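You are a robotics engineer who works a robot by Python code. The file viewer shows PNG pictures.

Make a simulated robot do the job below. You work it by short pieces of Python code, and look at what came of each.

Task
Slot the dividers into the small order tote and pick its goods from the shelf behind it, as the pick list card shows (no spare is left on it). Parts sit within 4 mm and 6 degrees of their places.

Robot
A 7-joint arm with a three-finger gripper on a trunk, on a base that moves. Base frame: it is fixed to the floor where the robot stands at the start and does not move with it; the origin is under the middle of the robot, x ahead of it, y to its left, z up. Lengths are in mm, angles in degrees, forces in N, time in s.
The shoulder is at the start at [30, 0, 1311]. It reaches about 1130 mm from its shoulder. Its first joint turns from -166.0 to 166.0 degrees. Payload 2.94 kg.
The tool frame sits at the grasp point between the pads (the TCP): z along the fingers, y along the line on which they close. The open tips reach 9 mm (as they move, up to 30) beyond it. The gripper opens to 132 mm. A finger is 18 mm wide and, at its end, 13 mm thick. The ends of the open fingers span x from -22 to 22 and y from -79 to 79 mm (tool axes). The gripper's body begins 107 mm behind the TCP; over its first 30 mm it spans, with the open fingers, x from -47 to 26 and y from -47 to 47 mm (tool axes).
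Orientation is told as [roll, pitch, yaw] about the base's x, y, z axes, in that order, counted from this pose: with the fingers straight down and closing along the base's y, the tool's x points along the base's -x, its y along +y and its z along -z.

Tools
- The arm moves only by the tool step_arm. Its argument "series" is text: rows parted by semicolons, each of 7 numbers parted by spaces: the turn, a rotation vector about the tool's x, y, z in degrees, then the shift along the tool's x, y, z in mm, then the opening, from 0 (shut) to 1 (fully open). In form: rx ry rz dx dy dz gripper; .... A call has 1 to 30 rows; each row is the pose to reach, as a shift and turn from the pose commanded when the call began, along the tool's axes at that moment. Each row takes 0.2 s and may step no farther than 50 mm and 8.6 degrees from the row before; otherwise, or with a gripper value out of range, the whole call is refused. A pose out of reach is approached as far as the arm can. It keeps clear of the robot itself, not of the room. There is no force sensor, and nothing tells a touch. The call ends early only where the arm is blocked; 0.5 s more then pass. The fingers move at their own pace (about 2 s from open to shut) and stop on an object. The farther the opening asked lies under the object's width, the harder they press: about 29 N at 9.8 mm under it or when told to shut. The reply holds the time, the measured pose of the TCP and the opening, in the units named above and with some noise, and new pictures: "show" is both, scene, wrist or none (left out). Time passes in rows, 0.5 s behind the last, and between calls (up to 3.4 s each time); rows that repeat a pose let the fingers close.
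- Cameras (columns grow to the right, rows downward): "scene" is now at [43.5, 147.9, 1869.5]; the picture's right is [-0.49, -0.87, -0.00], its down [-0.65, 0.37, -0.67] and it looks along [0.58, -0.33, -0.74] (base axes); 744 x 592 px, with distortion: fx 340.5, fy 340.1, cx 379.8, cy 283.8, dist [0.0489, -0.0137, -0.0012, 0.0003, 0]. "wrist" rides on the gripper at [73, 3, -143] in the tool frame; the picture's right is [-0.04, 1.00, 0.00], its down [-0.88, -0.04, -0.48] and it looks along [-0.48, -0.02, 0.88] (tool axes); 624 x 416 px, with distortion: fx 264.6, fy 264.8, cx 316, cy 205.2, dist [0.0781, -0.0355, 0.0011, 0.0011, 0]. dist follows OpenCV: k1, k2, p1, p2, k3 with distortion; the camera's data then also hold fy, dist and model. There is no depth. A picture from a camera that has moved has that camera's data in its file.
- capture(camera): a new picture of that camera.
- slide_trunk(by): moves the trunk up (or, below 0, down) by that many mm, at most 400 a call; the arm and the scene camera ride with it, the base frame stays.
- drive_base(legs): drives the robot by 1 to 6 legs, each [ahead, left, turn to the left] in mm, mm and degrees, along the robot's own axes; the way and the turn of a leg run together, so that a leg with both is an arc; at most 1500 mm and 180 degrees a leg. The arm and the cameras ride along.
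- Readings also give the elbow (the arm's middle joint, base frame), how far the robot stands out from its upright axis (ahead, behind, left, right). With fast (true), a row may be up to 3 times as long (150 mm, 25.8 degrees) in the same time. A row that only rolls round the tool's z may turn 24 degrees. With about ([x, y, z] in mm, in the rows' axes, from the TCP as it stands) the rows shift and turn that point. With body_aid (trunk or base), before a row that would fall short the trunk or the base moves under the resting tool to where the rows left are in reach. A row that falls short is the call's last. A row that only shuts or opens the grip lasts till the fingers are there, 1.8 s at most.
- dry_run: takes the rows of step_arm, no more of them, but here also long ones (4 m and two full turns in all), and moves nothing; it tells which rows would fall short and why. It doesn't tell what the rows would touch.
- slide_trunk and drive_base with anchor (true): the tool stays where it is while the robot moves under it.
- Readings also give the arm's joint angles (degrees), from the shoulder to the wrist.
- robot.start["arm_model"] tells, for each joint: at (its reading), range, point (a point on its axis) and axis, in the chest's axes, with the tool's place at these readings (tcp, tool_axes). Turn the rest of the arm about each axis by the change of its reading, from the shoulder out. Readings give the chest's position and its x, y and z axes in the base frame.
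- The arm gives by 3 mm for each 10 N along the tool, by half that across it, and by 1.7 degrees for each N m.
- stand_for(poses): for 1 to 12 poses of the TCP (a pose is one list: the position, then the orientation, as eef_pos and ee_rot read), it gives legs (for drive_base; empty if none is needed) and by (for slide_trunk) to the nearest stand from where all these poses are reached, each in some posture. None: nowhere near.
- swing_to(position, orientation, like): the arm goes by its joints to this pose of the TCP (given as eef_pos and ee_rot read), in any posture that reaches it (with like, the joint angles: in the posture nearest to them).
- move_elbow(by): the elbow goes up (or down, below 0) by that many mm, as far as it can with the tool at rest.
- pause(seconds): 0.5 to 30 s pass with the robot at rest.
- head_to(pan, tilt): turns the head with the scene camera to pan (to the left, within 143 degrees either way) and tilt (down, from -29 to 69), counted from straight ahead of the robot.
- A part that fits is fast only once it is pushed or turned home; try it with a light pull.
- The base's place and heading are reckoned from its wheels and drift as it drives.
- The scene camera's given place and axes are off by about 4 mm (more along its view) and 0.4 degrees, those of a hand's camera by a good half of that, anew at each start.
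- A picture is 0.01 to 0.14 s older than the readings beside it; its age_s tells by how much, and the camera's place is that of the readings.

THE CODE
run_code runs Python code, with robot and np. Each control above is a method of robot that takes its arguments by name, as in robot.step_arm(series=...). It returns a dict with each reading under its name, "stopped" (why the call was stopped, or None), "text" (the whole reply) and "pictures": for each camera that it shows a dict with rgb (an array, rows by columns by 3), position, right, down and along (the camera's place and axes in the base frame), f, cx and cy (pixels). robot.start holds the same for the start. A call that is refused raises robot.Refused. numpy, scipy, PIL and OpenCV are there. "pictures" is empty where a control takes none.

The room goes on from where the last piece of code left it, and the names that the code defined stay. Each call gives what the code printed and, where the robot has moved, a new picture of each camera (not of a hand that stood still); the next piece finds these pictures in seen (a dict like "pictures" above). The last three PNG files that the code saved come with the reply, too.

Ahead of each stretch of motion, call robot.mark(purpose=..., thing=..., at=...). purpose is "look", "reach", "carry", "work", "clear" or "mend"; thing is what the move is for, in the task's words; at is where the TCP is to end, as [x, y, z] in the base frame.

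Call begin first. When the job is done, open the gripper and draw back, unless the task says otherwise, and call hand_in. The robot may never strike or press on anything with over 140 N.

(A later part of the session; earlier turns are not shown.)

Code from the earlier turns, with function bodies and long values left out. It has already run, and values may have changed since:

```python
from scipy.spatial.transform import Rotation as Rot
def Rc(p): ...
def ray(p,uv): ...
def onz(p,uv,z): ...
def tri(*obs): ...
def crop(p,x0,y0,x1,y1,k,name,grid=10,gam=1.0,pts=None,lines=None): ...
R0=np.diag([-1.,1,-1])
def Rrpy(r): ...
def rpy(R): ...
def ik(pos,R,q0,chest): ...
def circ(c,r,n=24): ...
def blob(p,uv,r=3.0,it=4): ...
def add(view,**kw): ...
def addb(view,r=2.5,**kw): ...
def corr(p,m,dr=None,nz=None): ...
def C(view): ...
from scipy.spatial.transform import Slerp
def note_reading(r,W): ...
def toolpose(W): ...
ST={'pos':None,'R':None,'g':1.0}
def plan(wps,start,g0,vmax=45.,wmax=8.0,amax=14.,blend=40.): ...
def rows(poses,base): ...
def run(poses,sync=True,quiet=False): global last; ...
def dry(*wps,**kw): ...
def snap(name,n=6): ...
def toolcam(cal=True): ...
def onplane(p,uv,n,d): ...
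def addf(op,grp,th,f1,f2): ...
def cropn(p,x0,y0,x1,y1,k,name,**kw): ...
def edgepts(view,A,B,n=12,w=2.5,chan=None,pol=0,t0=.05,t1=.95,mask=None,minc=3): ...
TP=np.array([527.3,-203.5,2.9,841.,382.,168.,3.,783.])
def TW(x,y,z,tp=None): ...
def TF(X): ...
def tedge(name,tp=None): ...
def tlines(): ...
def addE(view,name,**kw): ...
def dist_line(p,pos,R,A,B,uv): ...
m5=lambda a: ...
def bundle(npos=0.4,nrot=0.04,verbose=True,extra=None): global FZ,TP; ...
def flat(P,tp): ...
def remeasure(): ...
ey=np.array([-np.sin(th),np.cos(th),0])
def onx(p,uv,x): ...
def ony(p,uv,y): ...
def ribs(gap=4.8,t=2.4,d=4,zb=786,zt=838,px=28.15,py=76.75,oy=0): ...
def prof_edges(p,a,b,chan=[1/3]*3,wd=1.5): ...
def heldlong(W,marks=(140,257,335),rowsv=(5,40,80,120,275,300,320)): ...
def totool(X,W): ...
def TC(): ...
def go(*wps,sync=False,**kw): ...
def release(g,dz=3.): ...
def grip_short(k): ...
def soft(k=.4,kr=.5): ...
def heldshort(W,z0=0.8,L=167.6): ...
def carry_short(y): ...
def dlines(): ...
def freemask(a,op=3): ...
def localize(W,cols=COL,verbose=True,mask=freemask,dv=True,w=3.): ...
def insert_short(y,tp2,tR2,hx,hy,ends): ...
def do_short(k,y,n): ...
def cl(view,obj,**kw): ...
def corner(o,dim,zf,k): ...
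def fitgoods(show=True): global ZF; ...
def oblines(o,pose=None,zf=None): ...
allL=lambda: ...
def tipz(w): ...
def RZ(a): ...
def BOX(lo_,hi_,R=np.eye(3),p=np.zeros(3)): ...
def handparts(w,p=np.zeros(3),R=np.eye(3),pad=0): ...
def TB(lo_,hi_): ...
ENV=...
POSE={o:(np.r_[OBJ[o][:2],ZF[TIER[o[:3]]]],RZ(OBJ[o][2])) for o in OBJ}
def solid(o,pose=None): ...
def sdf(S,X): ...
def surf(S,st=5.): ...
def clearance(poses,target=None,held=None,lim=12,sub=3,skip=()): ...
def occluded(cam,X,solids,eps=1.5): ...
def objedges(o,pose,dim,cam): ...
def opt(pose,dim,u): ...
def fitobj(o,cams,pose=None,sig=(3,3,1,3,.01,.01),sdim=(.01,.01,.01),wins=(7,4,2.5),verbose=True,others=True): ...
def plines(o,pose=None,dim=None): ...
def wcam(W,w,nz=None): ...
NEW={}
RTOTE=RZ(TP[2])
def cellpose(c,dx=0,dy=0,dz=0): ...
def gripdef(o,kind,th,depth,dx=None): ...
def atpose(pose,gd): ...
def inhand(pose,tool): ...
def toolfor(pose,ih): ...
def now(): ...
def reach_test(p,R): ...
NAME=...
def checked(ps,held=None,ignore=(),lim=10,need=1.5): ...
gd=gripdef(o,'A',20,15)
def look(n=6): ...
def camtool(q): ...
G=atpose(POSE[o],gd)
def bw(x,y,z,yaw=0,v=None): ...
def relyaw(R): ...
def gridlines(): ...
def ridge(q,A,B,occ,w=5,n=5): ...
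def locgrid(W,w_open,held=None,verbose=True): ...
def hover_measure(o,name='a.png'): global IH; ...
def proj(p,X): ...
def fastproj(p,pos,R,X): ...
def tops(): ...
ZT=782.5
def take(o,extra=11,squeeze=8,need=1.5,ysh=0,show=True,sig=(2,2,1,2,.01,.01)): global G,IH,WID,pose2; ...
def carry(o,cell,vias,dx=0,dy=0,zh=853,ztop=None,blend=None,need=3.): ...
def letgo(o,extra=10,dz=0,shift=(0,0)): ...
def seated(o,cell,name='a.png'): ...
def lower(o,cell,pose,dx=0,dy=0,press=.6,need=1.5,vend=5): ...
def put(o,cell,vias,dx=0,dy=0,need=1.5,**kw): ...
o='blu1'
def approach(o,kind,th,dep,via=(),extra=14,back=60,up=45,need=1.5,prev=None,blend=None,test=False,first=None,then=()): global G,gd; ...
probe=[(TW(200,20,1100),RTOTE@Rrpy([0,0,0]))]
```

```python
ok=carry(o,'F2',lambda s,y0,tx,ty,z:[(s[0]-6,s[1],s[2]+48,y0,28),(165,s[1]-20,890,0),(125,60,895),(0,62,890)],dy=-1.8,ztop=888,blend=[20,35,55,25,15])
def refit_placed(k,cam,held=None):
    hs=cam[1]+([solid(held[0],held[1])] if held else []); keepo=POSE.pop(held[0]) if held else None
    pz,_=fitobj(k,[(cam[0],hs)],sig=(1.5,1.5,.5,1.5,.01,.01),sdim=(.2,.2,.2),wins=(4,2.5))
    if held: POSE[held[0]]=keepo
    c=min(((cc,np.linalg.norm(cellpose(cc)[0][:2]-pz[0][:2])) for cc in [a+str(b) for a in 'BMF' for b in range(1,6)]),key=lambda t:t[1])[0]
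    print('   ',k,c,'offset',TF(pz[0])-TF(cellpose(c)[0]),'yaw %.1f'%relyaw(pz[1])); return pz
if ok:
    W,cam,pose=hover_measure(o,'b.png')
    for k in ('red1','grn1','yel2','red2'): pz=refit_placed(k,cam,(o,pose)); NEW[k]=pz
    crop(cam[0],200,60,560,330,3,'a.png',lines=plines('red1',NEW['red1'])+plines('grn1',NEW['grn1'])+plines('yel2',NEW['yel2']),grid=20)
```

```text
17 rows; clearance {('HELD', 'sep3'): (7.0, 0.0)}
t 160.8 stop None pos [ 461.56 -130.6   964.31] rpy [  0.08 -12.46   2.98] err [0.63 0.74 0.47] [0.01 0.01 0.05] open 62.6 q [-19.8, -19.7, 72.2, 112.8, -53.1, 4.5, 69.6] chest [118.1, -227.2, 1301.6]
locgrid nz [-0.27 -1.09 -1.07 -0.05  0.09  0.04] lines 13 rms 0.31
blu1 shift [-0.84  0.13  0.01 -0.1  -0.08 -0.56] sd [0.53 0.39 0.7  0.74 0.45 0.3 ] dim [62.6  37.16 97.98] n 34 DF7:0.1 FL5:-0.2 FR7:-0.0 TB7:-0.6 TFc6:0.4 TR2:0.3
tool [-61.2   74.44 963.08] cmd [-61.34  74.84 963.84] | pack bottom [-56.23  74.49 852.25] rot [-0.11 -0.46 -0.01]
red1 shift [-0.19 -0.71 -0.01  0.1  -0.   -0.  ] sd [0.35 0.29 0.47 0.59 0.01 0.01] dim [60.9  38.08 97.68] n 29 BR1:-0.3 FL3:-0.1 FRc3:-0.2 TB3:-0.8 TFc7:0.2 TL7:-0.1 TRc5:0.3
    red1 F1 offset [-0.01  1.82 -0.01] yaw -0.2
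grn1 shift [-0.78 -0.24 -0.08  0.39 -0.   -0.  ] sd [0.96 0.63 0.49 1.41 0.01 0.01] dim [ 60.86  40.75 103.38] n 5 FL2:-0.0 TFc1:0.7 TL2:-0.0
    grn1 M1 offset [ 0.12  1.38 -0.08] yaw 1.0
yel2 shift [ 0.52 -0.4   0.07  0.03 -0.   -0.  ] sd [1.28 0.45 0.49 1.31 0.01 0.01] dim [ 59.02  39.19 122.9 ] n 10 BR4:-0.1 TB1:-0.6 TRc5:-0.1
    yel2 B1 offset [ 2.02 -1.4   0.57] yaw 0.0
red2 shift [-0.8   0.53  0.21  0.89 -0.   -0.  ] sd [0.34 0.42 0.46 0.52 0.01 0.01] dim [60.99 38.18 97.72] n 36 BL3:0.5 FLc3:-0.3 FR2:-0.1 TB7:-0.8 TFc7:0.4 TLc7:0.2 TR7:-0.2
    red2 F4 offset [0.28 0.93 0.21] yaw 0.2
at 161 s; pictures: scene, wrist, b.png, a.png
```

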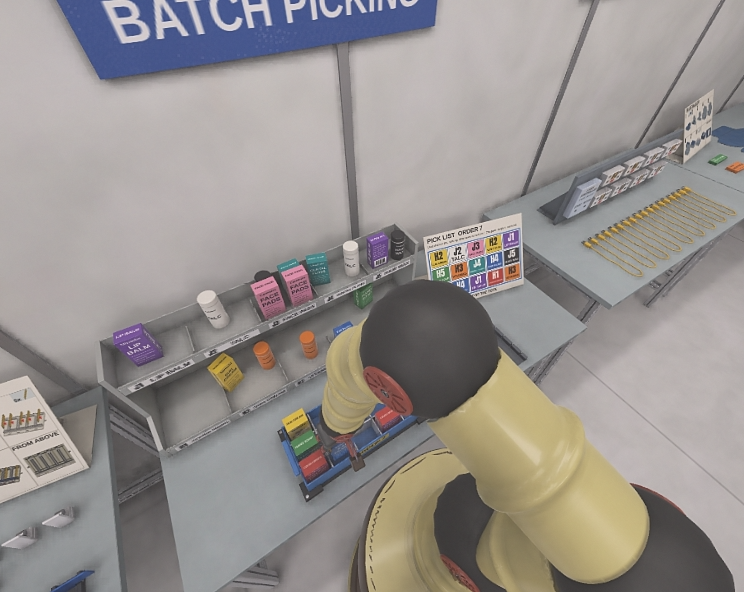

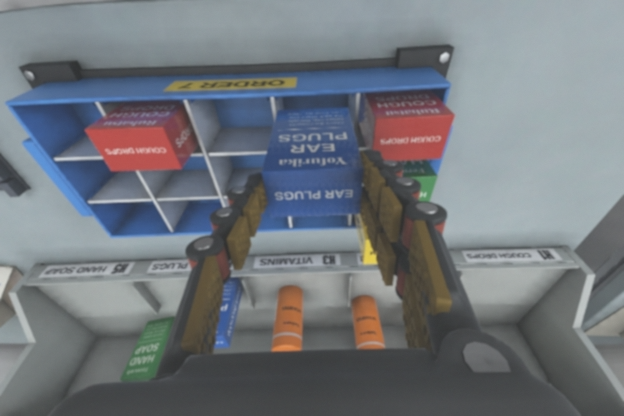

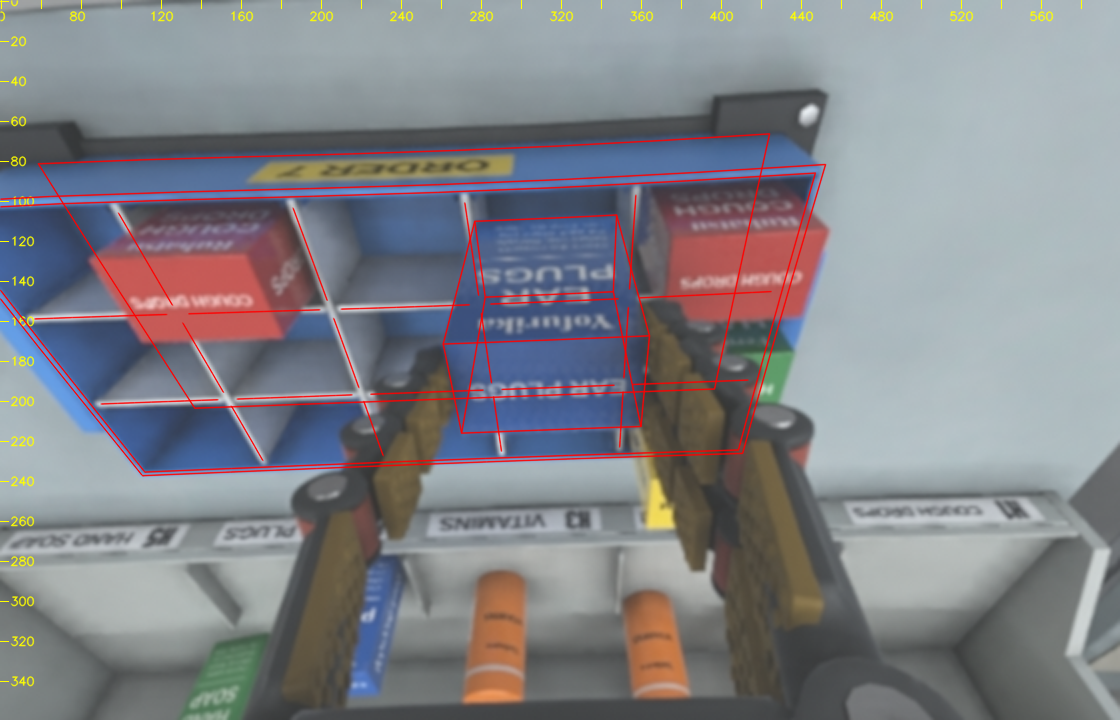

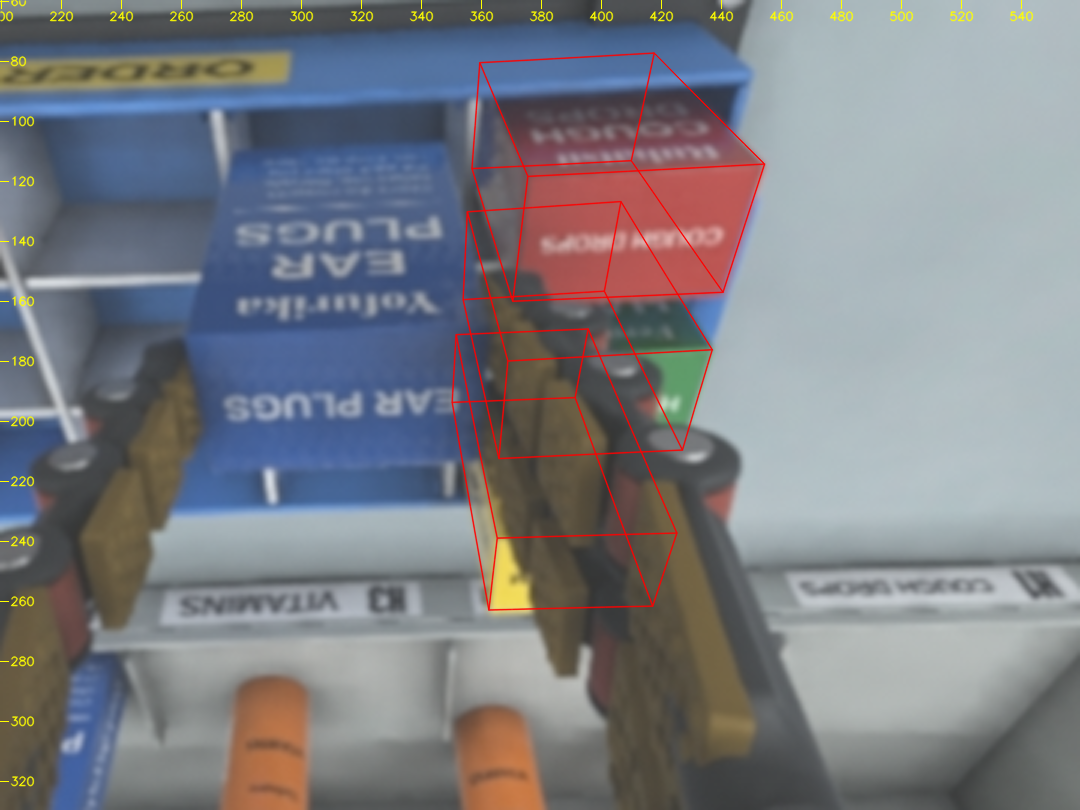

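```python
for k in ('red1','grn1','yel2','red2'): POSE[k]=(np.r_[NEW[k][0][:2],ZT],NEW[k][1])
pose=lower(o,'F2',pose,dy=-1.8,press=.3)
```

```text
clearance {('fing_mid', 'red1'): (5.1, 6.0), ('fing_tip', 'red1'): (5.3, 6.0)}
t 162.5 stop None pos [ 462.3  -132.19  895.17] rpy [  0.14 -11.93   2.94] err [ 0.55 -1.14  1.34] [-0.04  0.08  0.01] open 62.6 q [-19.3, -23.5, 92.4, 97.1, -54.9, 4.0, 71.0] chest [118.2, -227.0, 1301.6]
locgrid nz [ 0.52 -0.63 -0.73 -0.02  0.04  0.03] lines 13 rms 0.35
SEATED blu1 offset [ 0.72 -3.39  1.22] rot [-0.04 -0.04 -0.1 ]
at 163 s; pictures: scene, wrist, a.png
```

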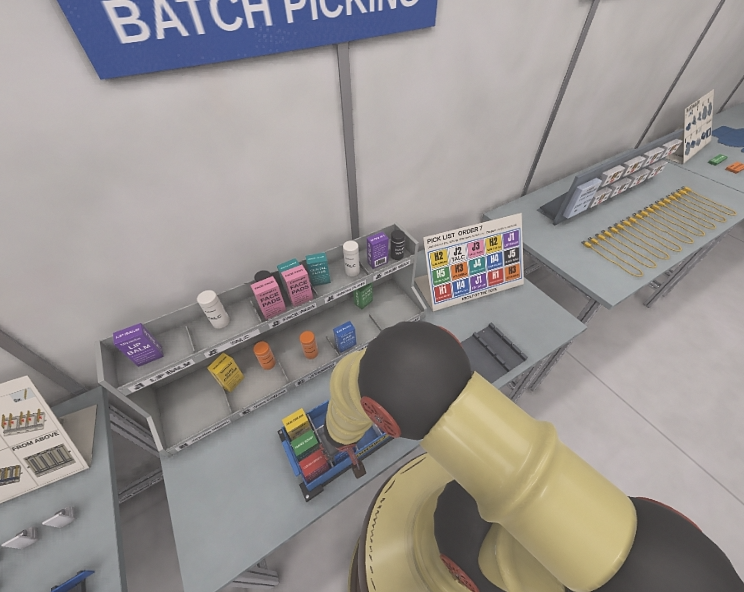

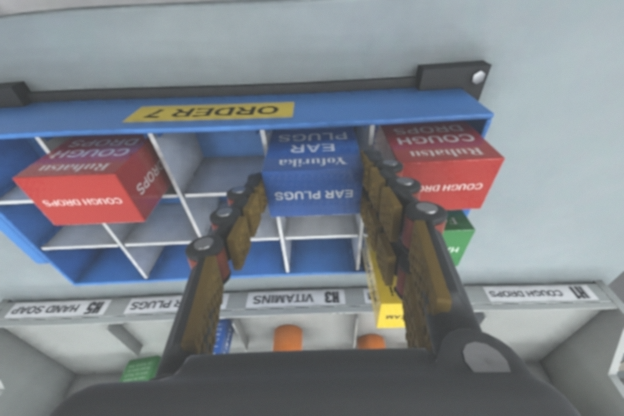

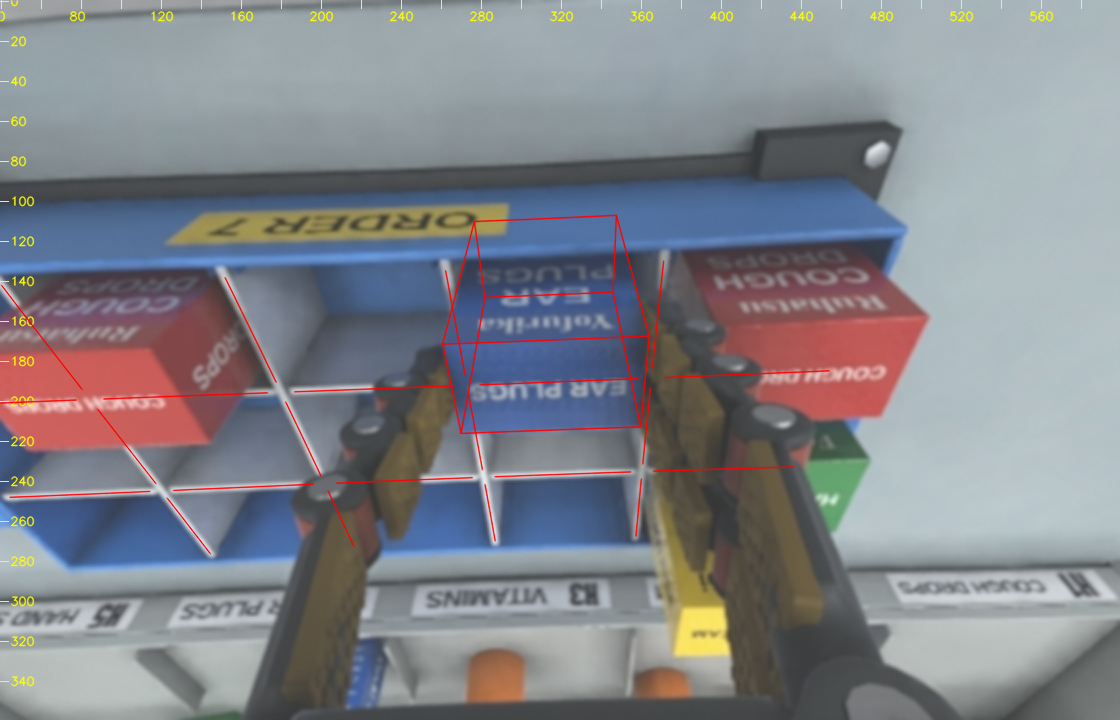

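```python
p=ST['pos']+1.6*ey+[0,0,.8]; run([(p,ST['R'],ST['g'])],sync=False,quiet=True); seated('blu1','F2',None)
letgo('blu1',extra=5.5)
o='yel1'; gd_=gripdef(o,'A',50,22); fut=[atpose((TW(200,230,880),RZ(TP[2]+15)),gd_),atpose((TW(120,50,890),RTOTE),gd_),atpose(cellpose('B4',dz=100),gd_),atpose(cellpose('B4'),gd_)]
for via in ([(80,150,985,.5)],[(60,130,985,.7)],[(100,160,985,.3)]):
    print(via); approach(o,'A',50,22,via=via,prev='blu1',up=45,back=70,test=True,then=fut)
```

```text
locgrid nz [ 0.72 -0.51 -0.39 -0.01  0.04  0.05] lines 12 rms 0.39
SEATED blu1 offset [ 0.4  -2.13  1.15] rot [-0.19 -0.14  0.05]
open 67.9
[(80, 150, 985, 0.5)]
14 would fall short: row 8, 9, 10, 11, 12, 13, 14, 15, 16, 18, 19 (row 8: joint 3, 5 at its end (1 is at the shoulder); short by 17.0 mm and 2.0 degrees; another posture of the arm reaches the last pose; with body_aid the robot looks for a place from which the rows are in reach)
[(60, 130, 985, 0.7)]
15 would fall short: row 6, 7, 8, 9, 10, 11, 12, 13, 14, 15, 16, 17, 19, 20 (row 6: joint 3, 5, 7 at its end (1 is at the shoulder); short by 18.0 mm and 4.0 degrees; another posture of the arm reaches the last pose; with body_aid the robot looks for a place from which the rows are in reach)
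[(100, 160, 985, 0.3)]
14 would fall short: row 10, 11, 12, 13, 14, 15, 16, 18, 19 (row 10: joint 3, 5 at its end (1 is at the shoulder); short by 20.0 mm and 4.0 degrees; another posture of the arm reaches the last pose; with body_aid the robot looks for a place from which the rows are in reach)
at 164 s; pictures: scene, wrist
```

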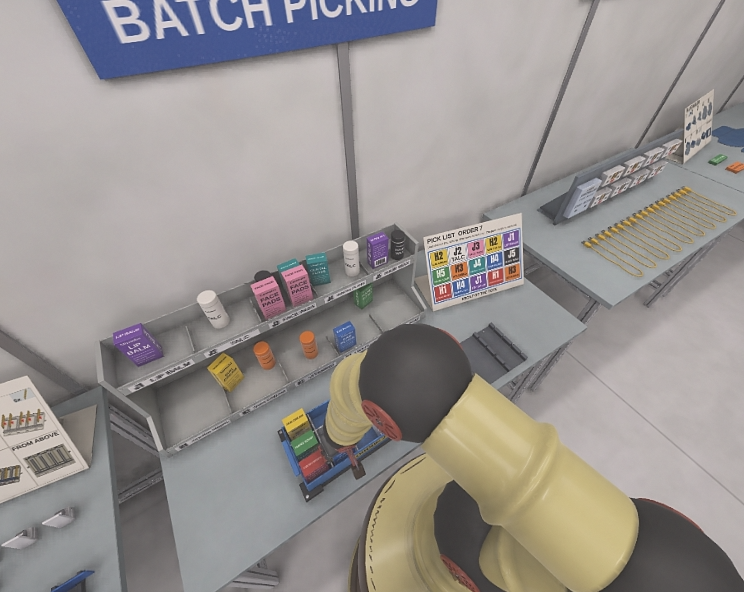

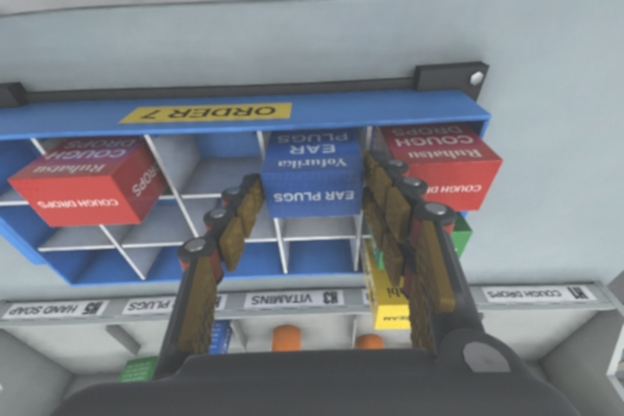

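```python
J1=np.array([146.5,-225.])
def rad(x,y,z,fr,th,dyaw=0):
    P=TW(x,y,z); return (x,y,z,fr,[0,-th,np.degrees(np.arctan2(P[1]-J1[1],P[0]-J1[0]))-TP[2]+dyaw])
for via in ([rad(-25,100,975,.2,13),rad(120,180,985,.7,42)],[rad(-10,105,975,.2,13,2),rad(120,180,985,.7,42,2)],[rad(20,120,980,.2,16,3),rad(140,190,985,.7,42)]):
    print(via); approach(o,'A',50,22,via=via,prev='blu1',up=42,back=70,test=True,then=fut,blend=[18,30,50])
```

```text
[(-25, 100, 975, 0.2, [0, -13, np.float64(15.982034436285787)]), (120, 180, 985, 0.7, [0, -42, np.float64(19.965722874398868)])]
15 every row is in reach
[(-10, 105, 975, 0.2, [0, -13, np.float64(18.08262491144616)]), (120, 180, 985, 0.7, [0, -42, np.float64(21.965722874398868)])]
15 every row is in reach
[(20, 120, 980, 0.2, [0, -16, np.float64(19.918155360604175)]), (140, 190, 985, 0.7, [0, -42, np.float64(20.231223282606003)])]
14 every row is in reach
at 164 s; pictures: scene, wrist
```

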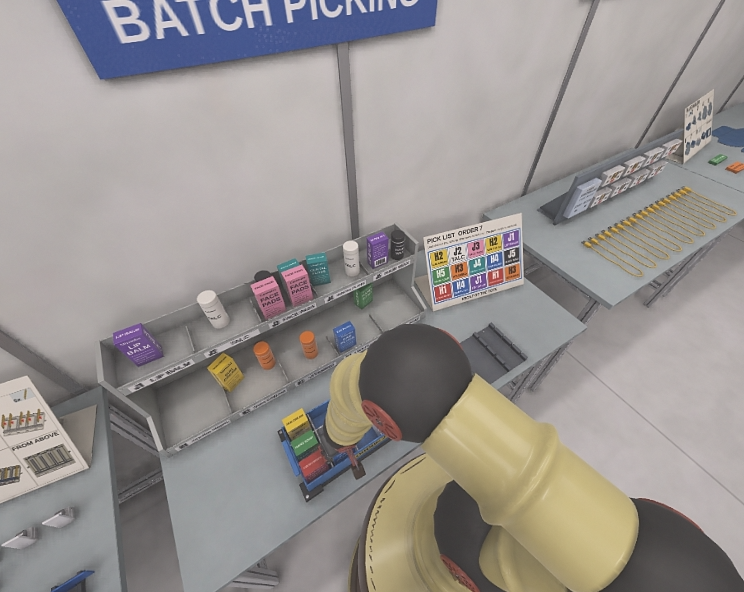

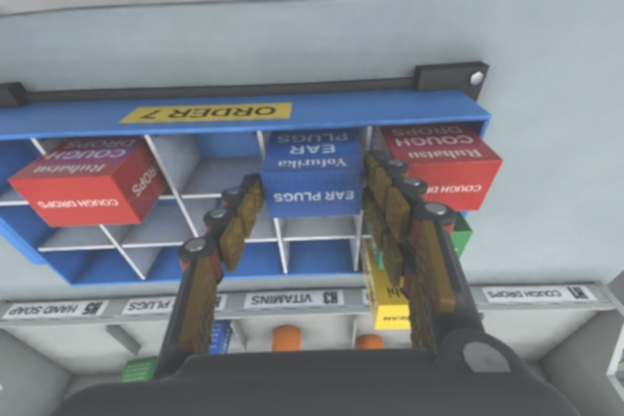

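```python
if approach(o,'A',50,22,via=[rad(-20,100,985,.2,13,1),rad(120,180,990,.7,42,1)],prev='blu1',up=50,back=70,then=fut,blend=[18,25,50]): take(o,extra=11)
```

```text
15 rows; clearance {('fing_tip', 'red1'): (2.7, 0.0), ('fing_mid', 'red1'): (6.9, 0.0)}
t 168.4 stop None pos [769.63  52.36 979.91] rpy [ -0.3  -50.    29.72] err [-0.32 -1.39  0.58] [-0.17 -0.1  -0.07] open 72.7 q [-21.8, 0.6, 90.7, 57.2, -16.9, -19.4, 11.1] chest [120.6, -225.0, 1308.2]
yel1 shift [ 1.64 -1.45  0.59  0.75 -0.   -0.  ] sd [0.87 0.21 0.67 0.73 0.01 0.01] dim [ 59.27  39.3  122.81] n 49 DF7:-0.0 FL7:0.0 FR7:-0.0 TB7:-0.2 TFc7:0.2 TL7:0.0 TR7:-0.0
5 rows; clearance {}
t 170.5 stop None pos [819.37  78.66 934.98] rpy [  0.04 -49.85  30.3 ] err [ 0.55 -0.93  0.06] [-0.05  0.14  0.02] open 59.1 q [-22.1, 17.0, 84.4, 46.3, -19.5, -18.6, 13.4] chest [122.7, -224.2, 1309.2]
yel1 shift [-0.26 -0.84 -0.18  0.01 -0.14 -0.41] sd [0.95 0.42 0.58 0.93 0.34 0.36] dim [ 58.97  39.41 123.22] n 35 DF7:0.2 FL5:-0.4 FR6:0.2 TB7:-0.3 TFc7:0.2 TR3:-0.0
width 59.1 in hand [81.27 -0.13 88.42] planned [81.71  0.   87.59]
at 171 s; pictures: scene, wrist, b.png, a.png
```

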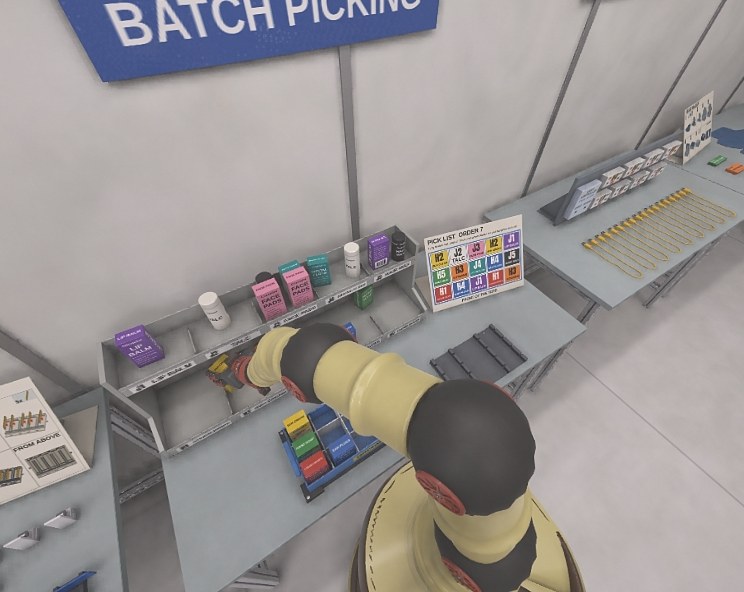

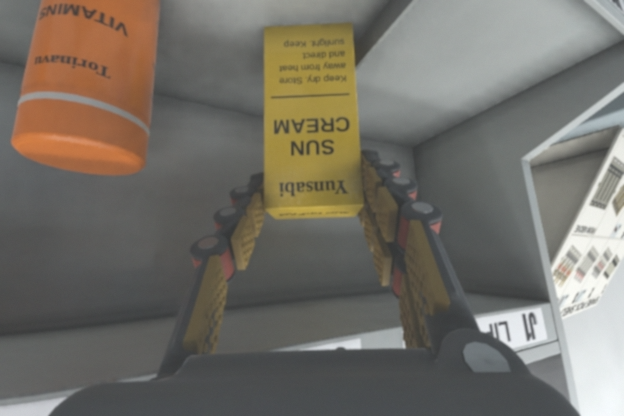

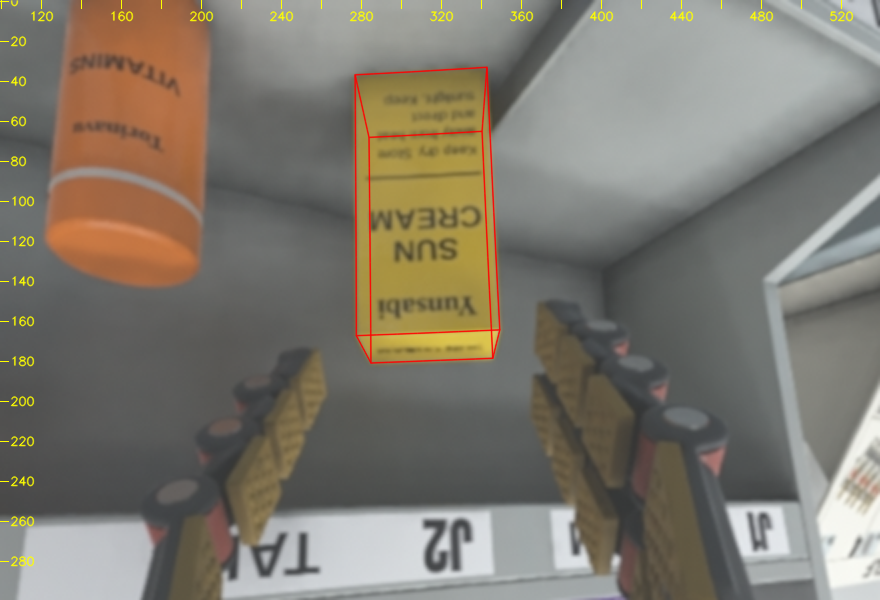

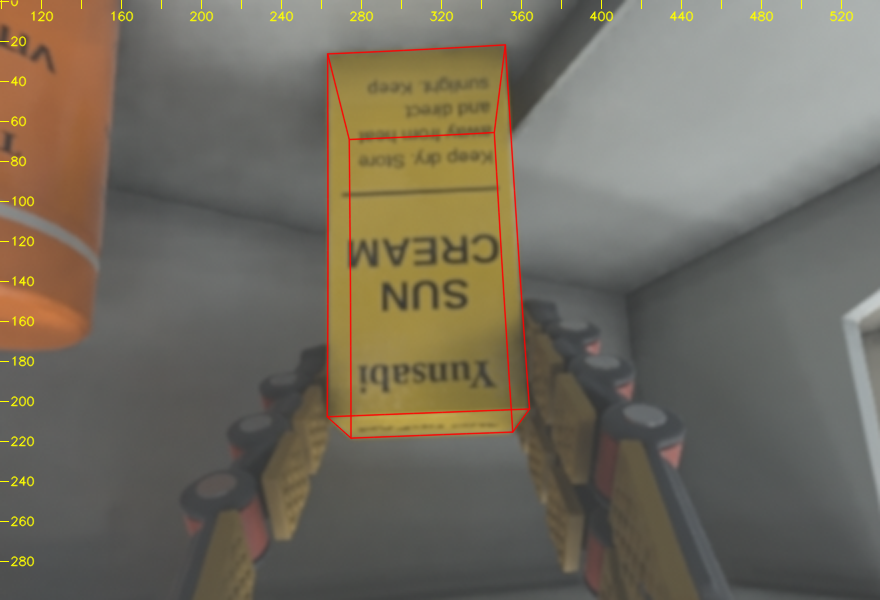

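```python
ok=put(o,'B4',lambda s,y0,tx,ty,z:[(s[0]-14,s[1]-8,s[2]+16,y0,22),(232,s[1]-45,866,y0*.85,35),(145,140,885,y0*.5),(100,10,885,3)],ztop=882,blend=[10,35,50,40,14])
```

```text
16 rows; clearance {('HELD', 'sep3'): (7.4, 0.0), ('HELD', 'tote'): (10.0, 16.0)}
t 174.7 stop None pos [ 573.96 -277.5   970.85] rpy [  0.5  -49.26   2.88] err [ 1.71 -0.13 -1.38] [0.15 0.19 0.17] open 59.1 q [15.6, -26.6, 96.3, 101.2, -22.2, -40.9, 5.0] chest [118.7, -227.4, 1308.9]
locgrid nz [-1.32  0.47 -1.03  0.06  0.07  0.03] lines 5 rms 0.36
yel1 shift [-0.23  0.07  0.09 -0.21 -0.11  0.11] sd [0.72 0.43 0.36 0.92 0.39 0.34] dim [ 58.73  39.46 123.36] n 35 DF7:0.2 FL5:-0.4 FR6:0.4 TB7:-0.4 TFc7:0.1 TR3:-0.0
tool [ 42.32 -76.54 969.63] cmd [ 41.96 -76.98 972.24] | pack bottom [ 55.67 -75.97 850.43] rot [ 0.11  0.36 -0.01]
clearance {}
t 176.5 stop None pos [ 573.94 -277.34  903.92] rpy [ -0.06 -49.83   3.41] err [1.79 0.59 0.31] [-0.1  -0.03  0.27] open 59.1 q [15.6, -6.8, 96.3, 91.9, -18.4, -51.3, -0.5] chest [118.7, -227.3, 1309.0]
locgrid nz [-0.47 -0.08 -1.05  0.1   0.11  0.  ] lines 12 rms 0.37
SEATED yel1 offset [ 1.45 -0.13  1.13] rot [-0.21 -0.26  0.07]
at 177 s; pictures: scene, wrist, b.png, a.png
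```

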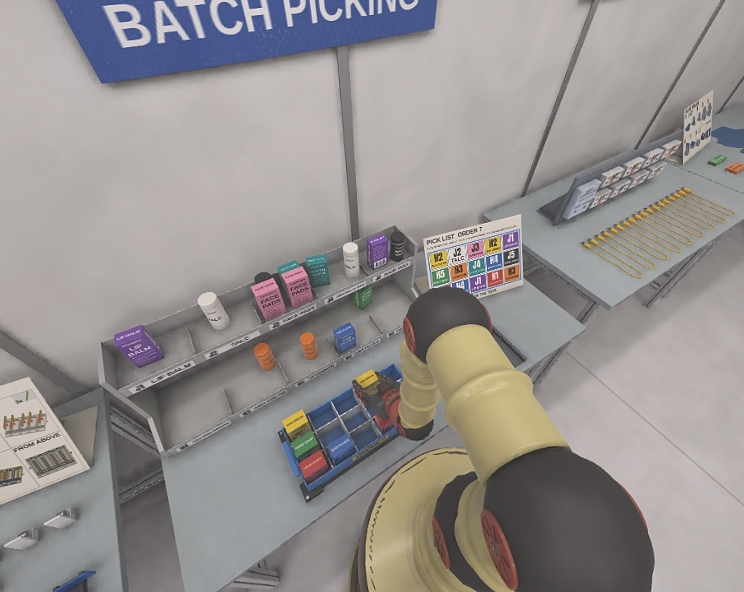

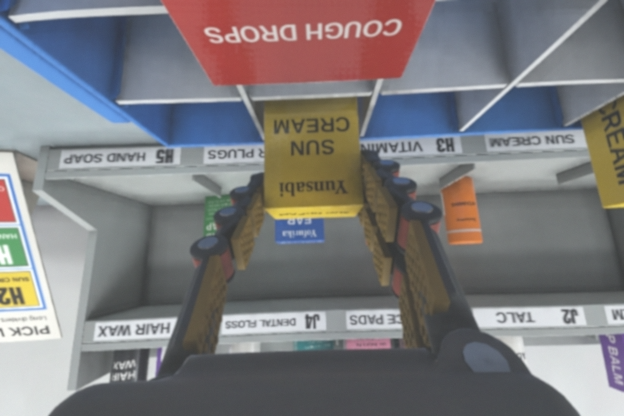

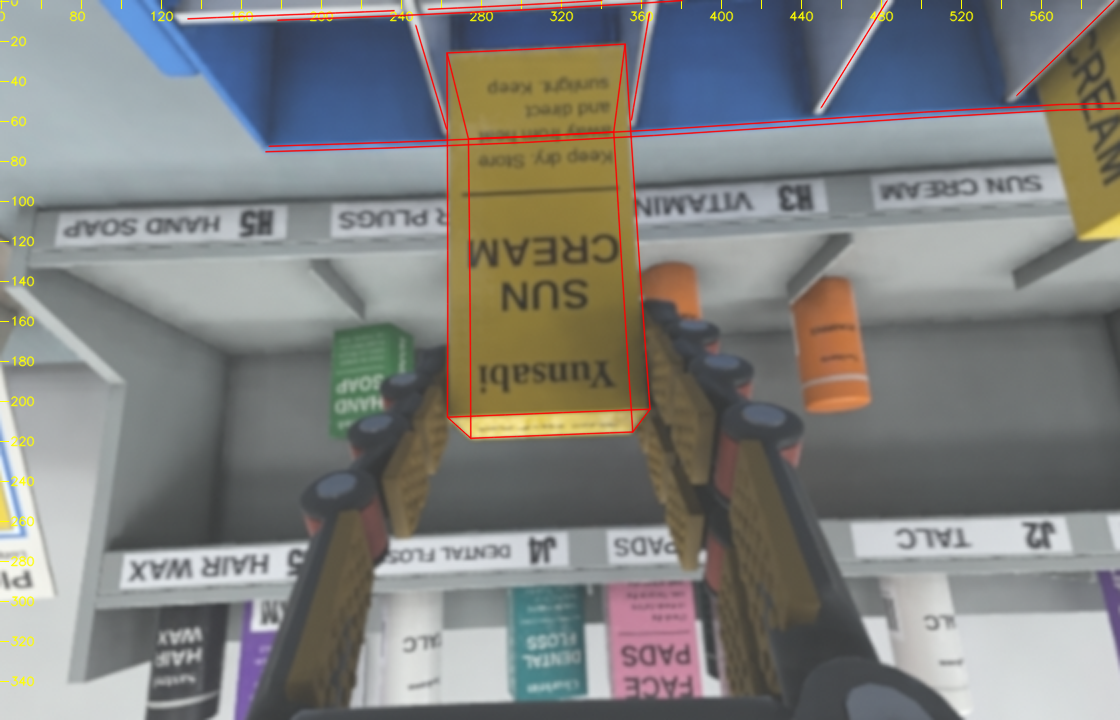

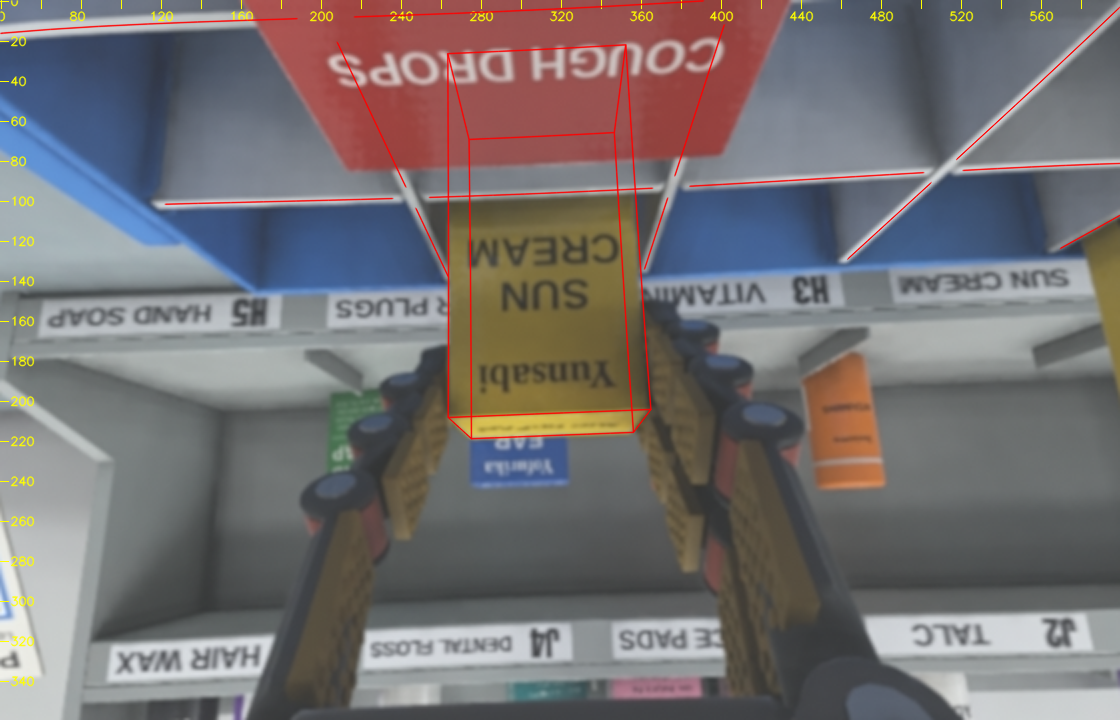

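```python
for a,b in (((212,52.5),(99,84.5)),((472.5,10),(433.5,29))): X,e=tri((C('S0'),a),(C('S1'),b)); print(TF(X),np.abs(e).max())
letgo('yel1')
o='lip1'; gd_=gripdef(o,'B',28,17); fut=[atpose((TW(240,330,1075),RTOTE),gd_),atpose((TW(150,50,1000),RTOTE),gd_),atpose(cellpose('B5',dz=140),gd_),atpose(cellpose('B5'),gd_)]
V1=[rad(70,-60,1030,.15,25),rad(150,20,1130,.35,0,25),(290,260,1235,.85)]
approach(o,'B',28,17,via=V1,prev='yel1',up=50,test=True,then=fut,blend=[18,40,60,60])
```

```text
[ 543.9   198.02 1614.21] 0.32190287361891023
[ 533.26 -602.4  1615.87] 0.20316394479618793
open 69.8
25 would fall short: row 9, 10, 11, 12, 13, 14 (row 9: the arm can't take that pose from this posture; short by 26.0 mm and 7.0 degrees; another posture of the arm reaches the last pose; with body_aid the robot looks for a place from which the rows are in reach)
at 178 s; pictures: scene, wrist
```

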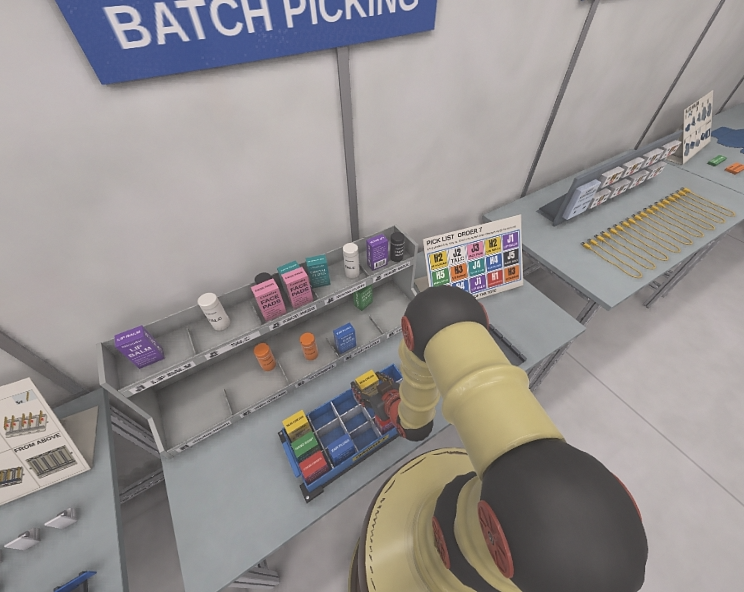

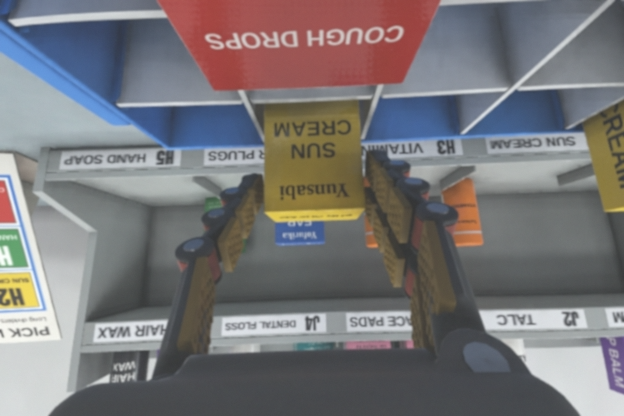

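```python
def tl(x,y,z,fr,th,yaw,az=None,daz=0):
    P=TW(x,y,z); az=np.degrees(np.arctan2(P[1]-J1[1],P[0]-J1[0]))+daz if az is None else az+TP[2]
    R=RZ(az)@Rot.from_euler('y',-th,degrees=True).as_matrix()@RZ(yaw+TP[2]-az)@R0
    return (x,y,z,fr,rpy(RTOTE.T@R))
for daz in (0,-2,2,-4,4):
    V1=[tl(45,-77,1005,.1,38,-8,daz=daz),tl(85,-70,1060,.2,18,5,daz=daz),tl(160,30,1150,.5,5,45,az=30),tl(290,260,1235,.85,22,82,az=85)]
    print(daz); approach(o,'B',28,17,via=V1,prev='yel1',up=45,test=True,then=fut,blend=[18,30,40,60,60])
```

```text
0
25 every row is in reach
-2
25 every row is in reach
2
25 would fall short: row 9, 10, 11, 12, 13, 14, 15 (row 9: joint 5 at its end (1 is at the shoulder); short by 7.0 mm and 2.0 degrees; another posture of the arm reaches the last pose; with body_aid the robot looks for a place from which the rows are in reach)
-4
25 would fall short: row 9, 10, 11, 12, 13, 14, 15, 16, 17, 18, 19, 20, 21, 22, 23, 24, 25, 26, 27, 28, 29, 30 (row 9: the arm can't take that pose from this posture; short by 24.0 mm and 7.0 degrees; another posture of the arm reaches the last pose; with body_aid the robot looks for a place from which the rows are in reach)
4
25 would fall short: row 10, 11, 12, 13, 14, 15 (row 10: joint 5 at its end (1 is at the shoulder); short by 29.0 mm and 8.0 degrees; another posture of the arm reaches the last pose; with body_aid the robot looks for a place from which the rows are in reach)
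at 178 s; pictures: scene, wrist
```

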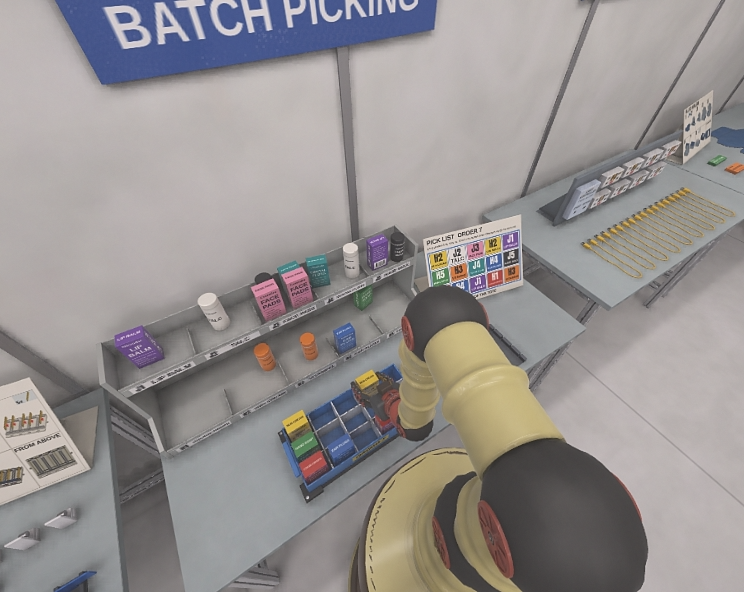

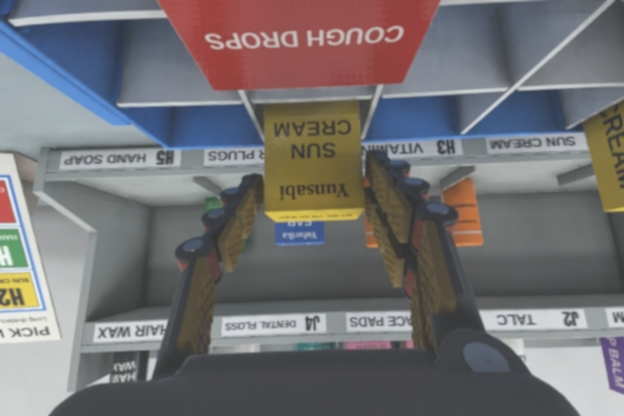

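```python
ENV['wall']=TB([525,-2000,0],[700,2000,3000]); daz=-1
V1=[tl(45,-77,1005,.1,38,-8,daz=daz),tl(85,-70,1060,.2,18,5,daz=daz),tl(160,30,1150,.5,5,45,az=30),tl(290,260,1235,.85,22,82,az=85)]
if approach(o,'B',28,18,via=V1,prev='yel1',up=45,then=fut,blend=[18,30,40,60,60],extra=16): take(o,extra=13,sig=(3,3,1.5,3,.01,.01))
```

```text
25 rows; clearance {}
t 183.6 stop None pos [ 868.83  185.33 1208.54] rpy [  0.02 -28.21  91.71] err [1.   0.42 0.48] [0.21 0.02 0.03] open 54.7 q [-21.3, 40.7, 23.8, 43.5, 29.5, 64.4, -81.4] chest [124.5, -224.3, 1309.4]
lip1 shift [ 3.05  1.18  1.21 -0.72 -0.   -0.  ] sd [0.23 0.84 1.07 0.56 0.01 0.01] dim [ 59.    37.62 107.65] n 49 BR7:0.2 DR7:-0.2 FR7:-0.2 TB7:0.0 TF7:0.1 TL7:0.2 TRc7:0.0
5 rows; clearance {}
t 186.0 stop None pos [ 871.04  216.7  1156.45] rpy [  0.31 -27.83  91.05] err [1.15 2.38 0.15] [-0.18  0.27  0.22] open 37.4 q [-23.3, 45.7, 23.8, 41.2, 29.8, 61.2, -80.4] chest [124.7, -223.9, 1309.3]
lip1 shift [ 1.01  1.46  0.65  0.12 -0.6  -0.25] sd [0.31 0.69 0.73 0.66 0.28 0.31] dim [ 58.76  36.8  107.64] n 36 BR7:0.2 DR7:-0.2 FR7:-0.2 TB3:0.0 TL7:0.0 TRc5:0.1
width 37.4 in hand [ 46.75  -0.86 104.05] planned [ 45.52   0.   105.3 ]
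at 186 s; pictures: scene, wrist, b.png, a.png
```

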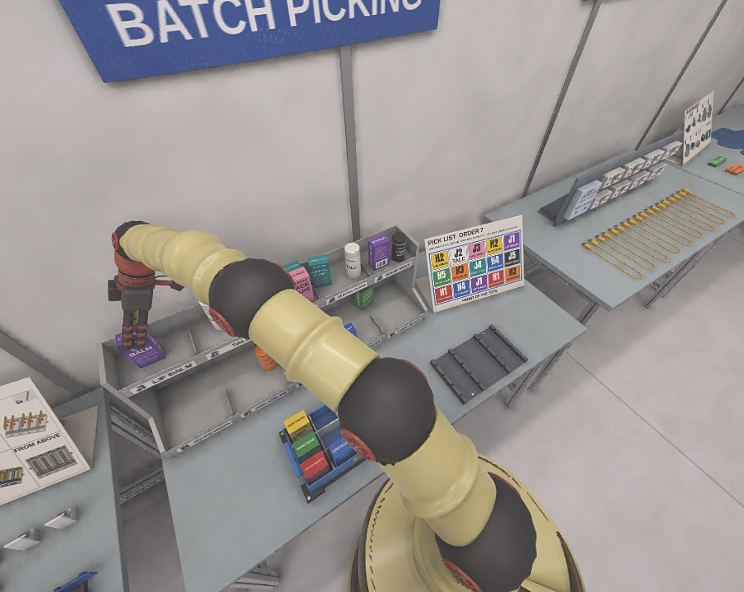

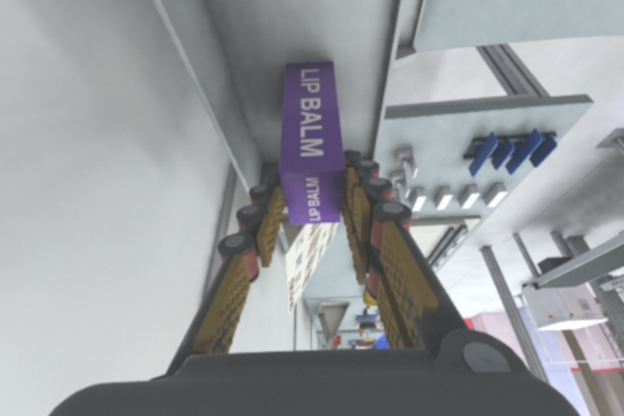

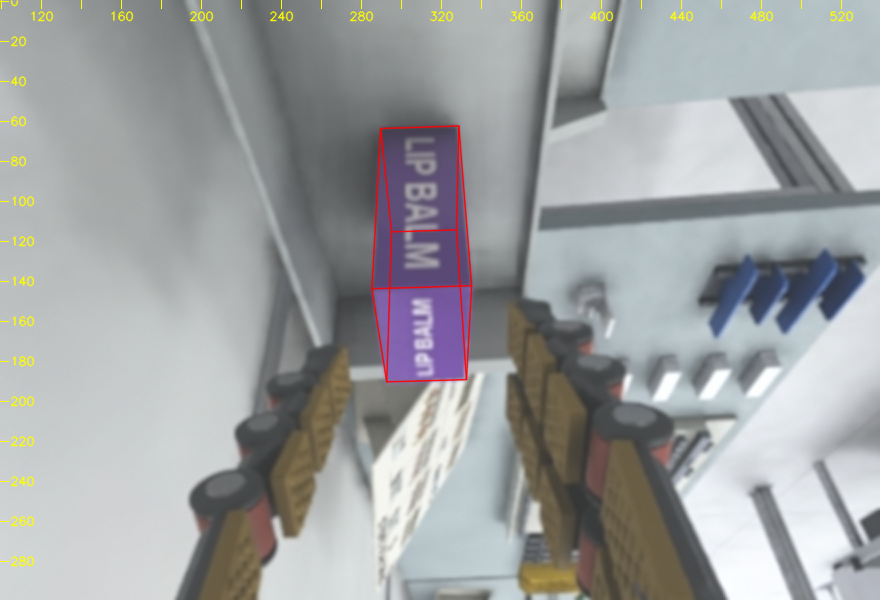

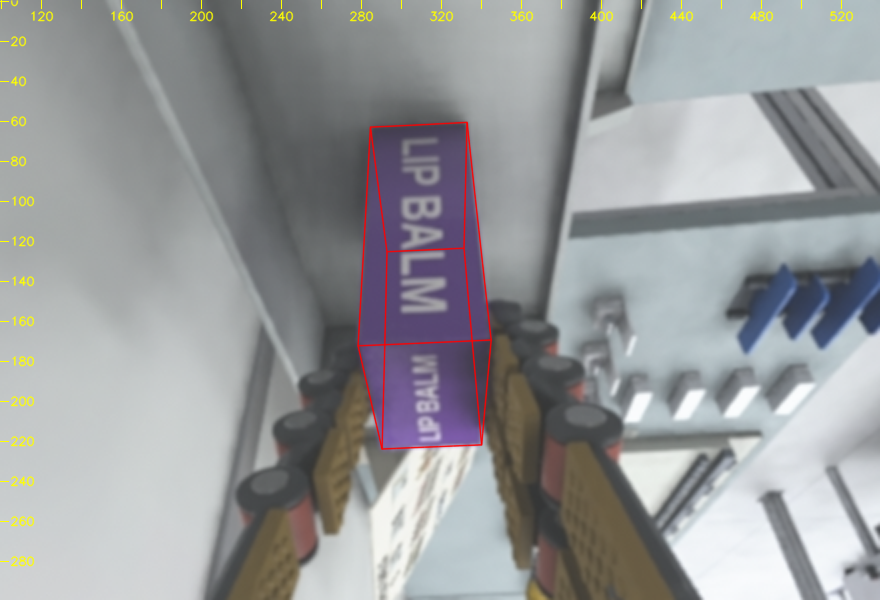

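```python
ok=put(o,'B5',lambda s,y0,tx,ty,z:[(s[0]-3,s[1]-3,s[2]+34,y0,24),(245,s[1]-35,1076,0),(110,-110,935)],ztop=920,blend=[16,50,30,22])
```

```text
24 rows; clearance {}
t 191.8 stop None pos [ 590.69 -361.42  965.91] rpy [  0.98 -28.39  92.72] err [-0.65 -0.01 -0.85] [-0.06  0.33 -0.  ] open 37.4 q [30.1, 16.0, 57.7, 78.1, 31.3, 49.4, -147.9] chest [120.9, -230.8, 1310.6]
locgrid nz [ 1.    0.07 -1.41 -0.04 -0.05  0.01] lines 7 rms 0.28
lip1 shift [-0.08  0.08  0.27  0.15 -0.31  0.19] sd [0.3  0.59 0.53 0.65 0.28 0.33] dim [ 58.77  36.82 107.66] n 32 BR7:0.1 DR7:0.0 FR6:0.0 TB3:-0.1 TL6:0.0 TRc3:-0.1
tool [  56.9  -161.94  964.41] cmd [  56.49 -161.92  966.76] | pack bottom [  55.7  -154.18  850.92] rot [-0.39  0.48  0.16]
clearance {}
t 193.3 stop None pos [ 591.16 -360.94  898.87] rpy [  0.28 -28.53  92.96] err [0.2  0.6  1.17] [-0.3   0.19  0.07] open 37.4 q [30.3, 23.5, 60.2, 72.9, 34.2, 45.4, -152.2] chest [120.6, -231.0, 1310.7]
locgrid nz [ 0.33 -0.49 -0.65 -0.02 -0.02  0.03] lines 7 rms 0.39
SEATED lip1 offset [ 0.4  -0.51  2.5 ] rot [-0.23 -0.12 -0.1 ]
at 193 s; pictures: scene, wrist, b.png, a.png
```

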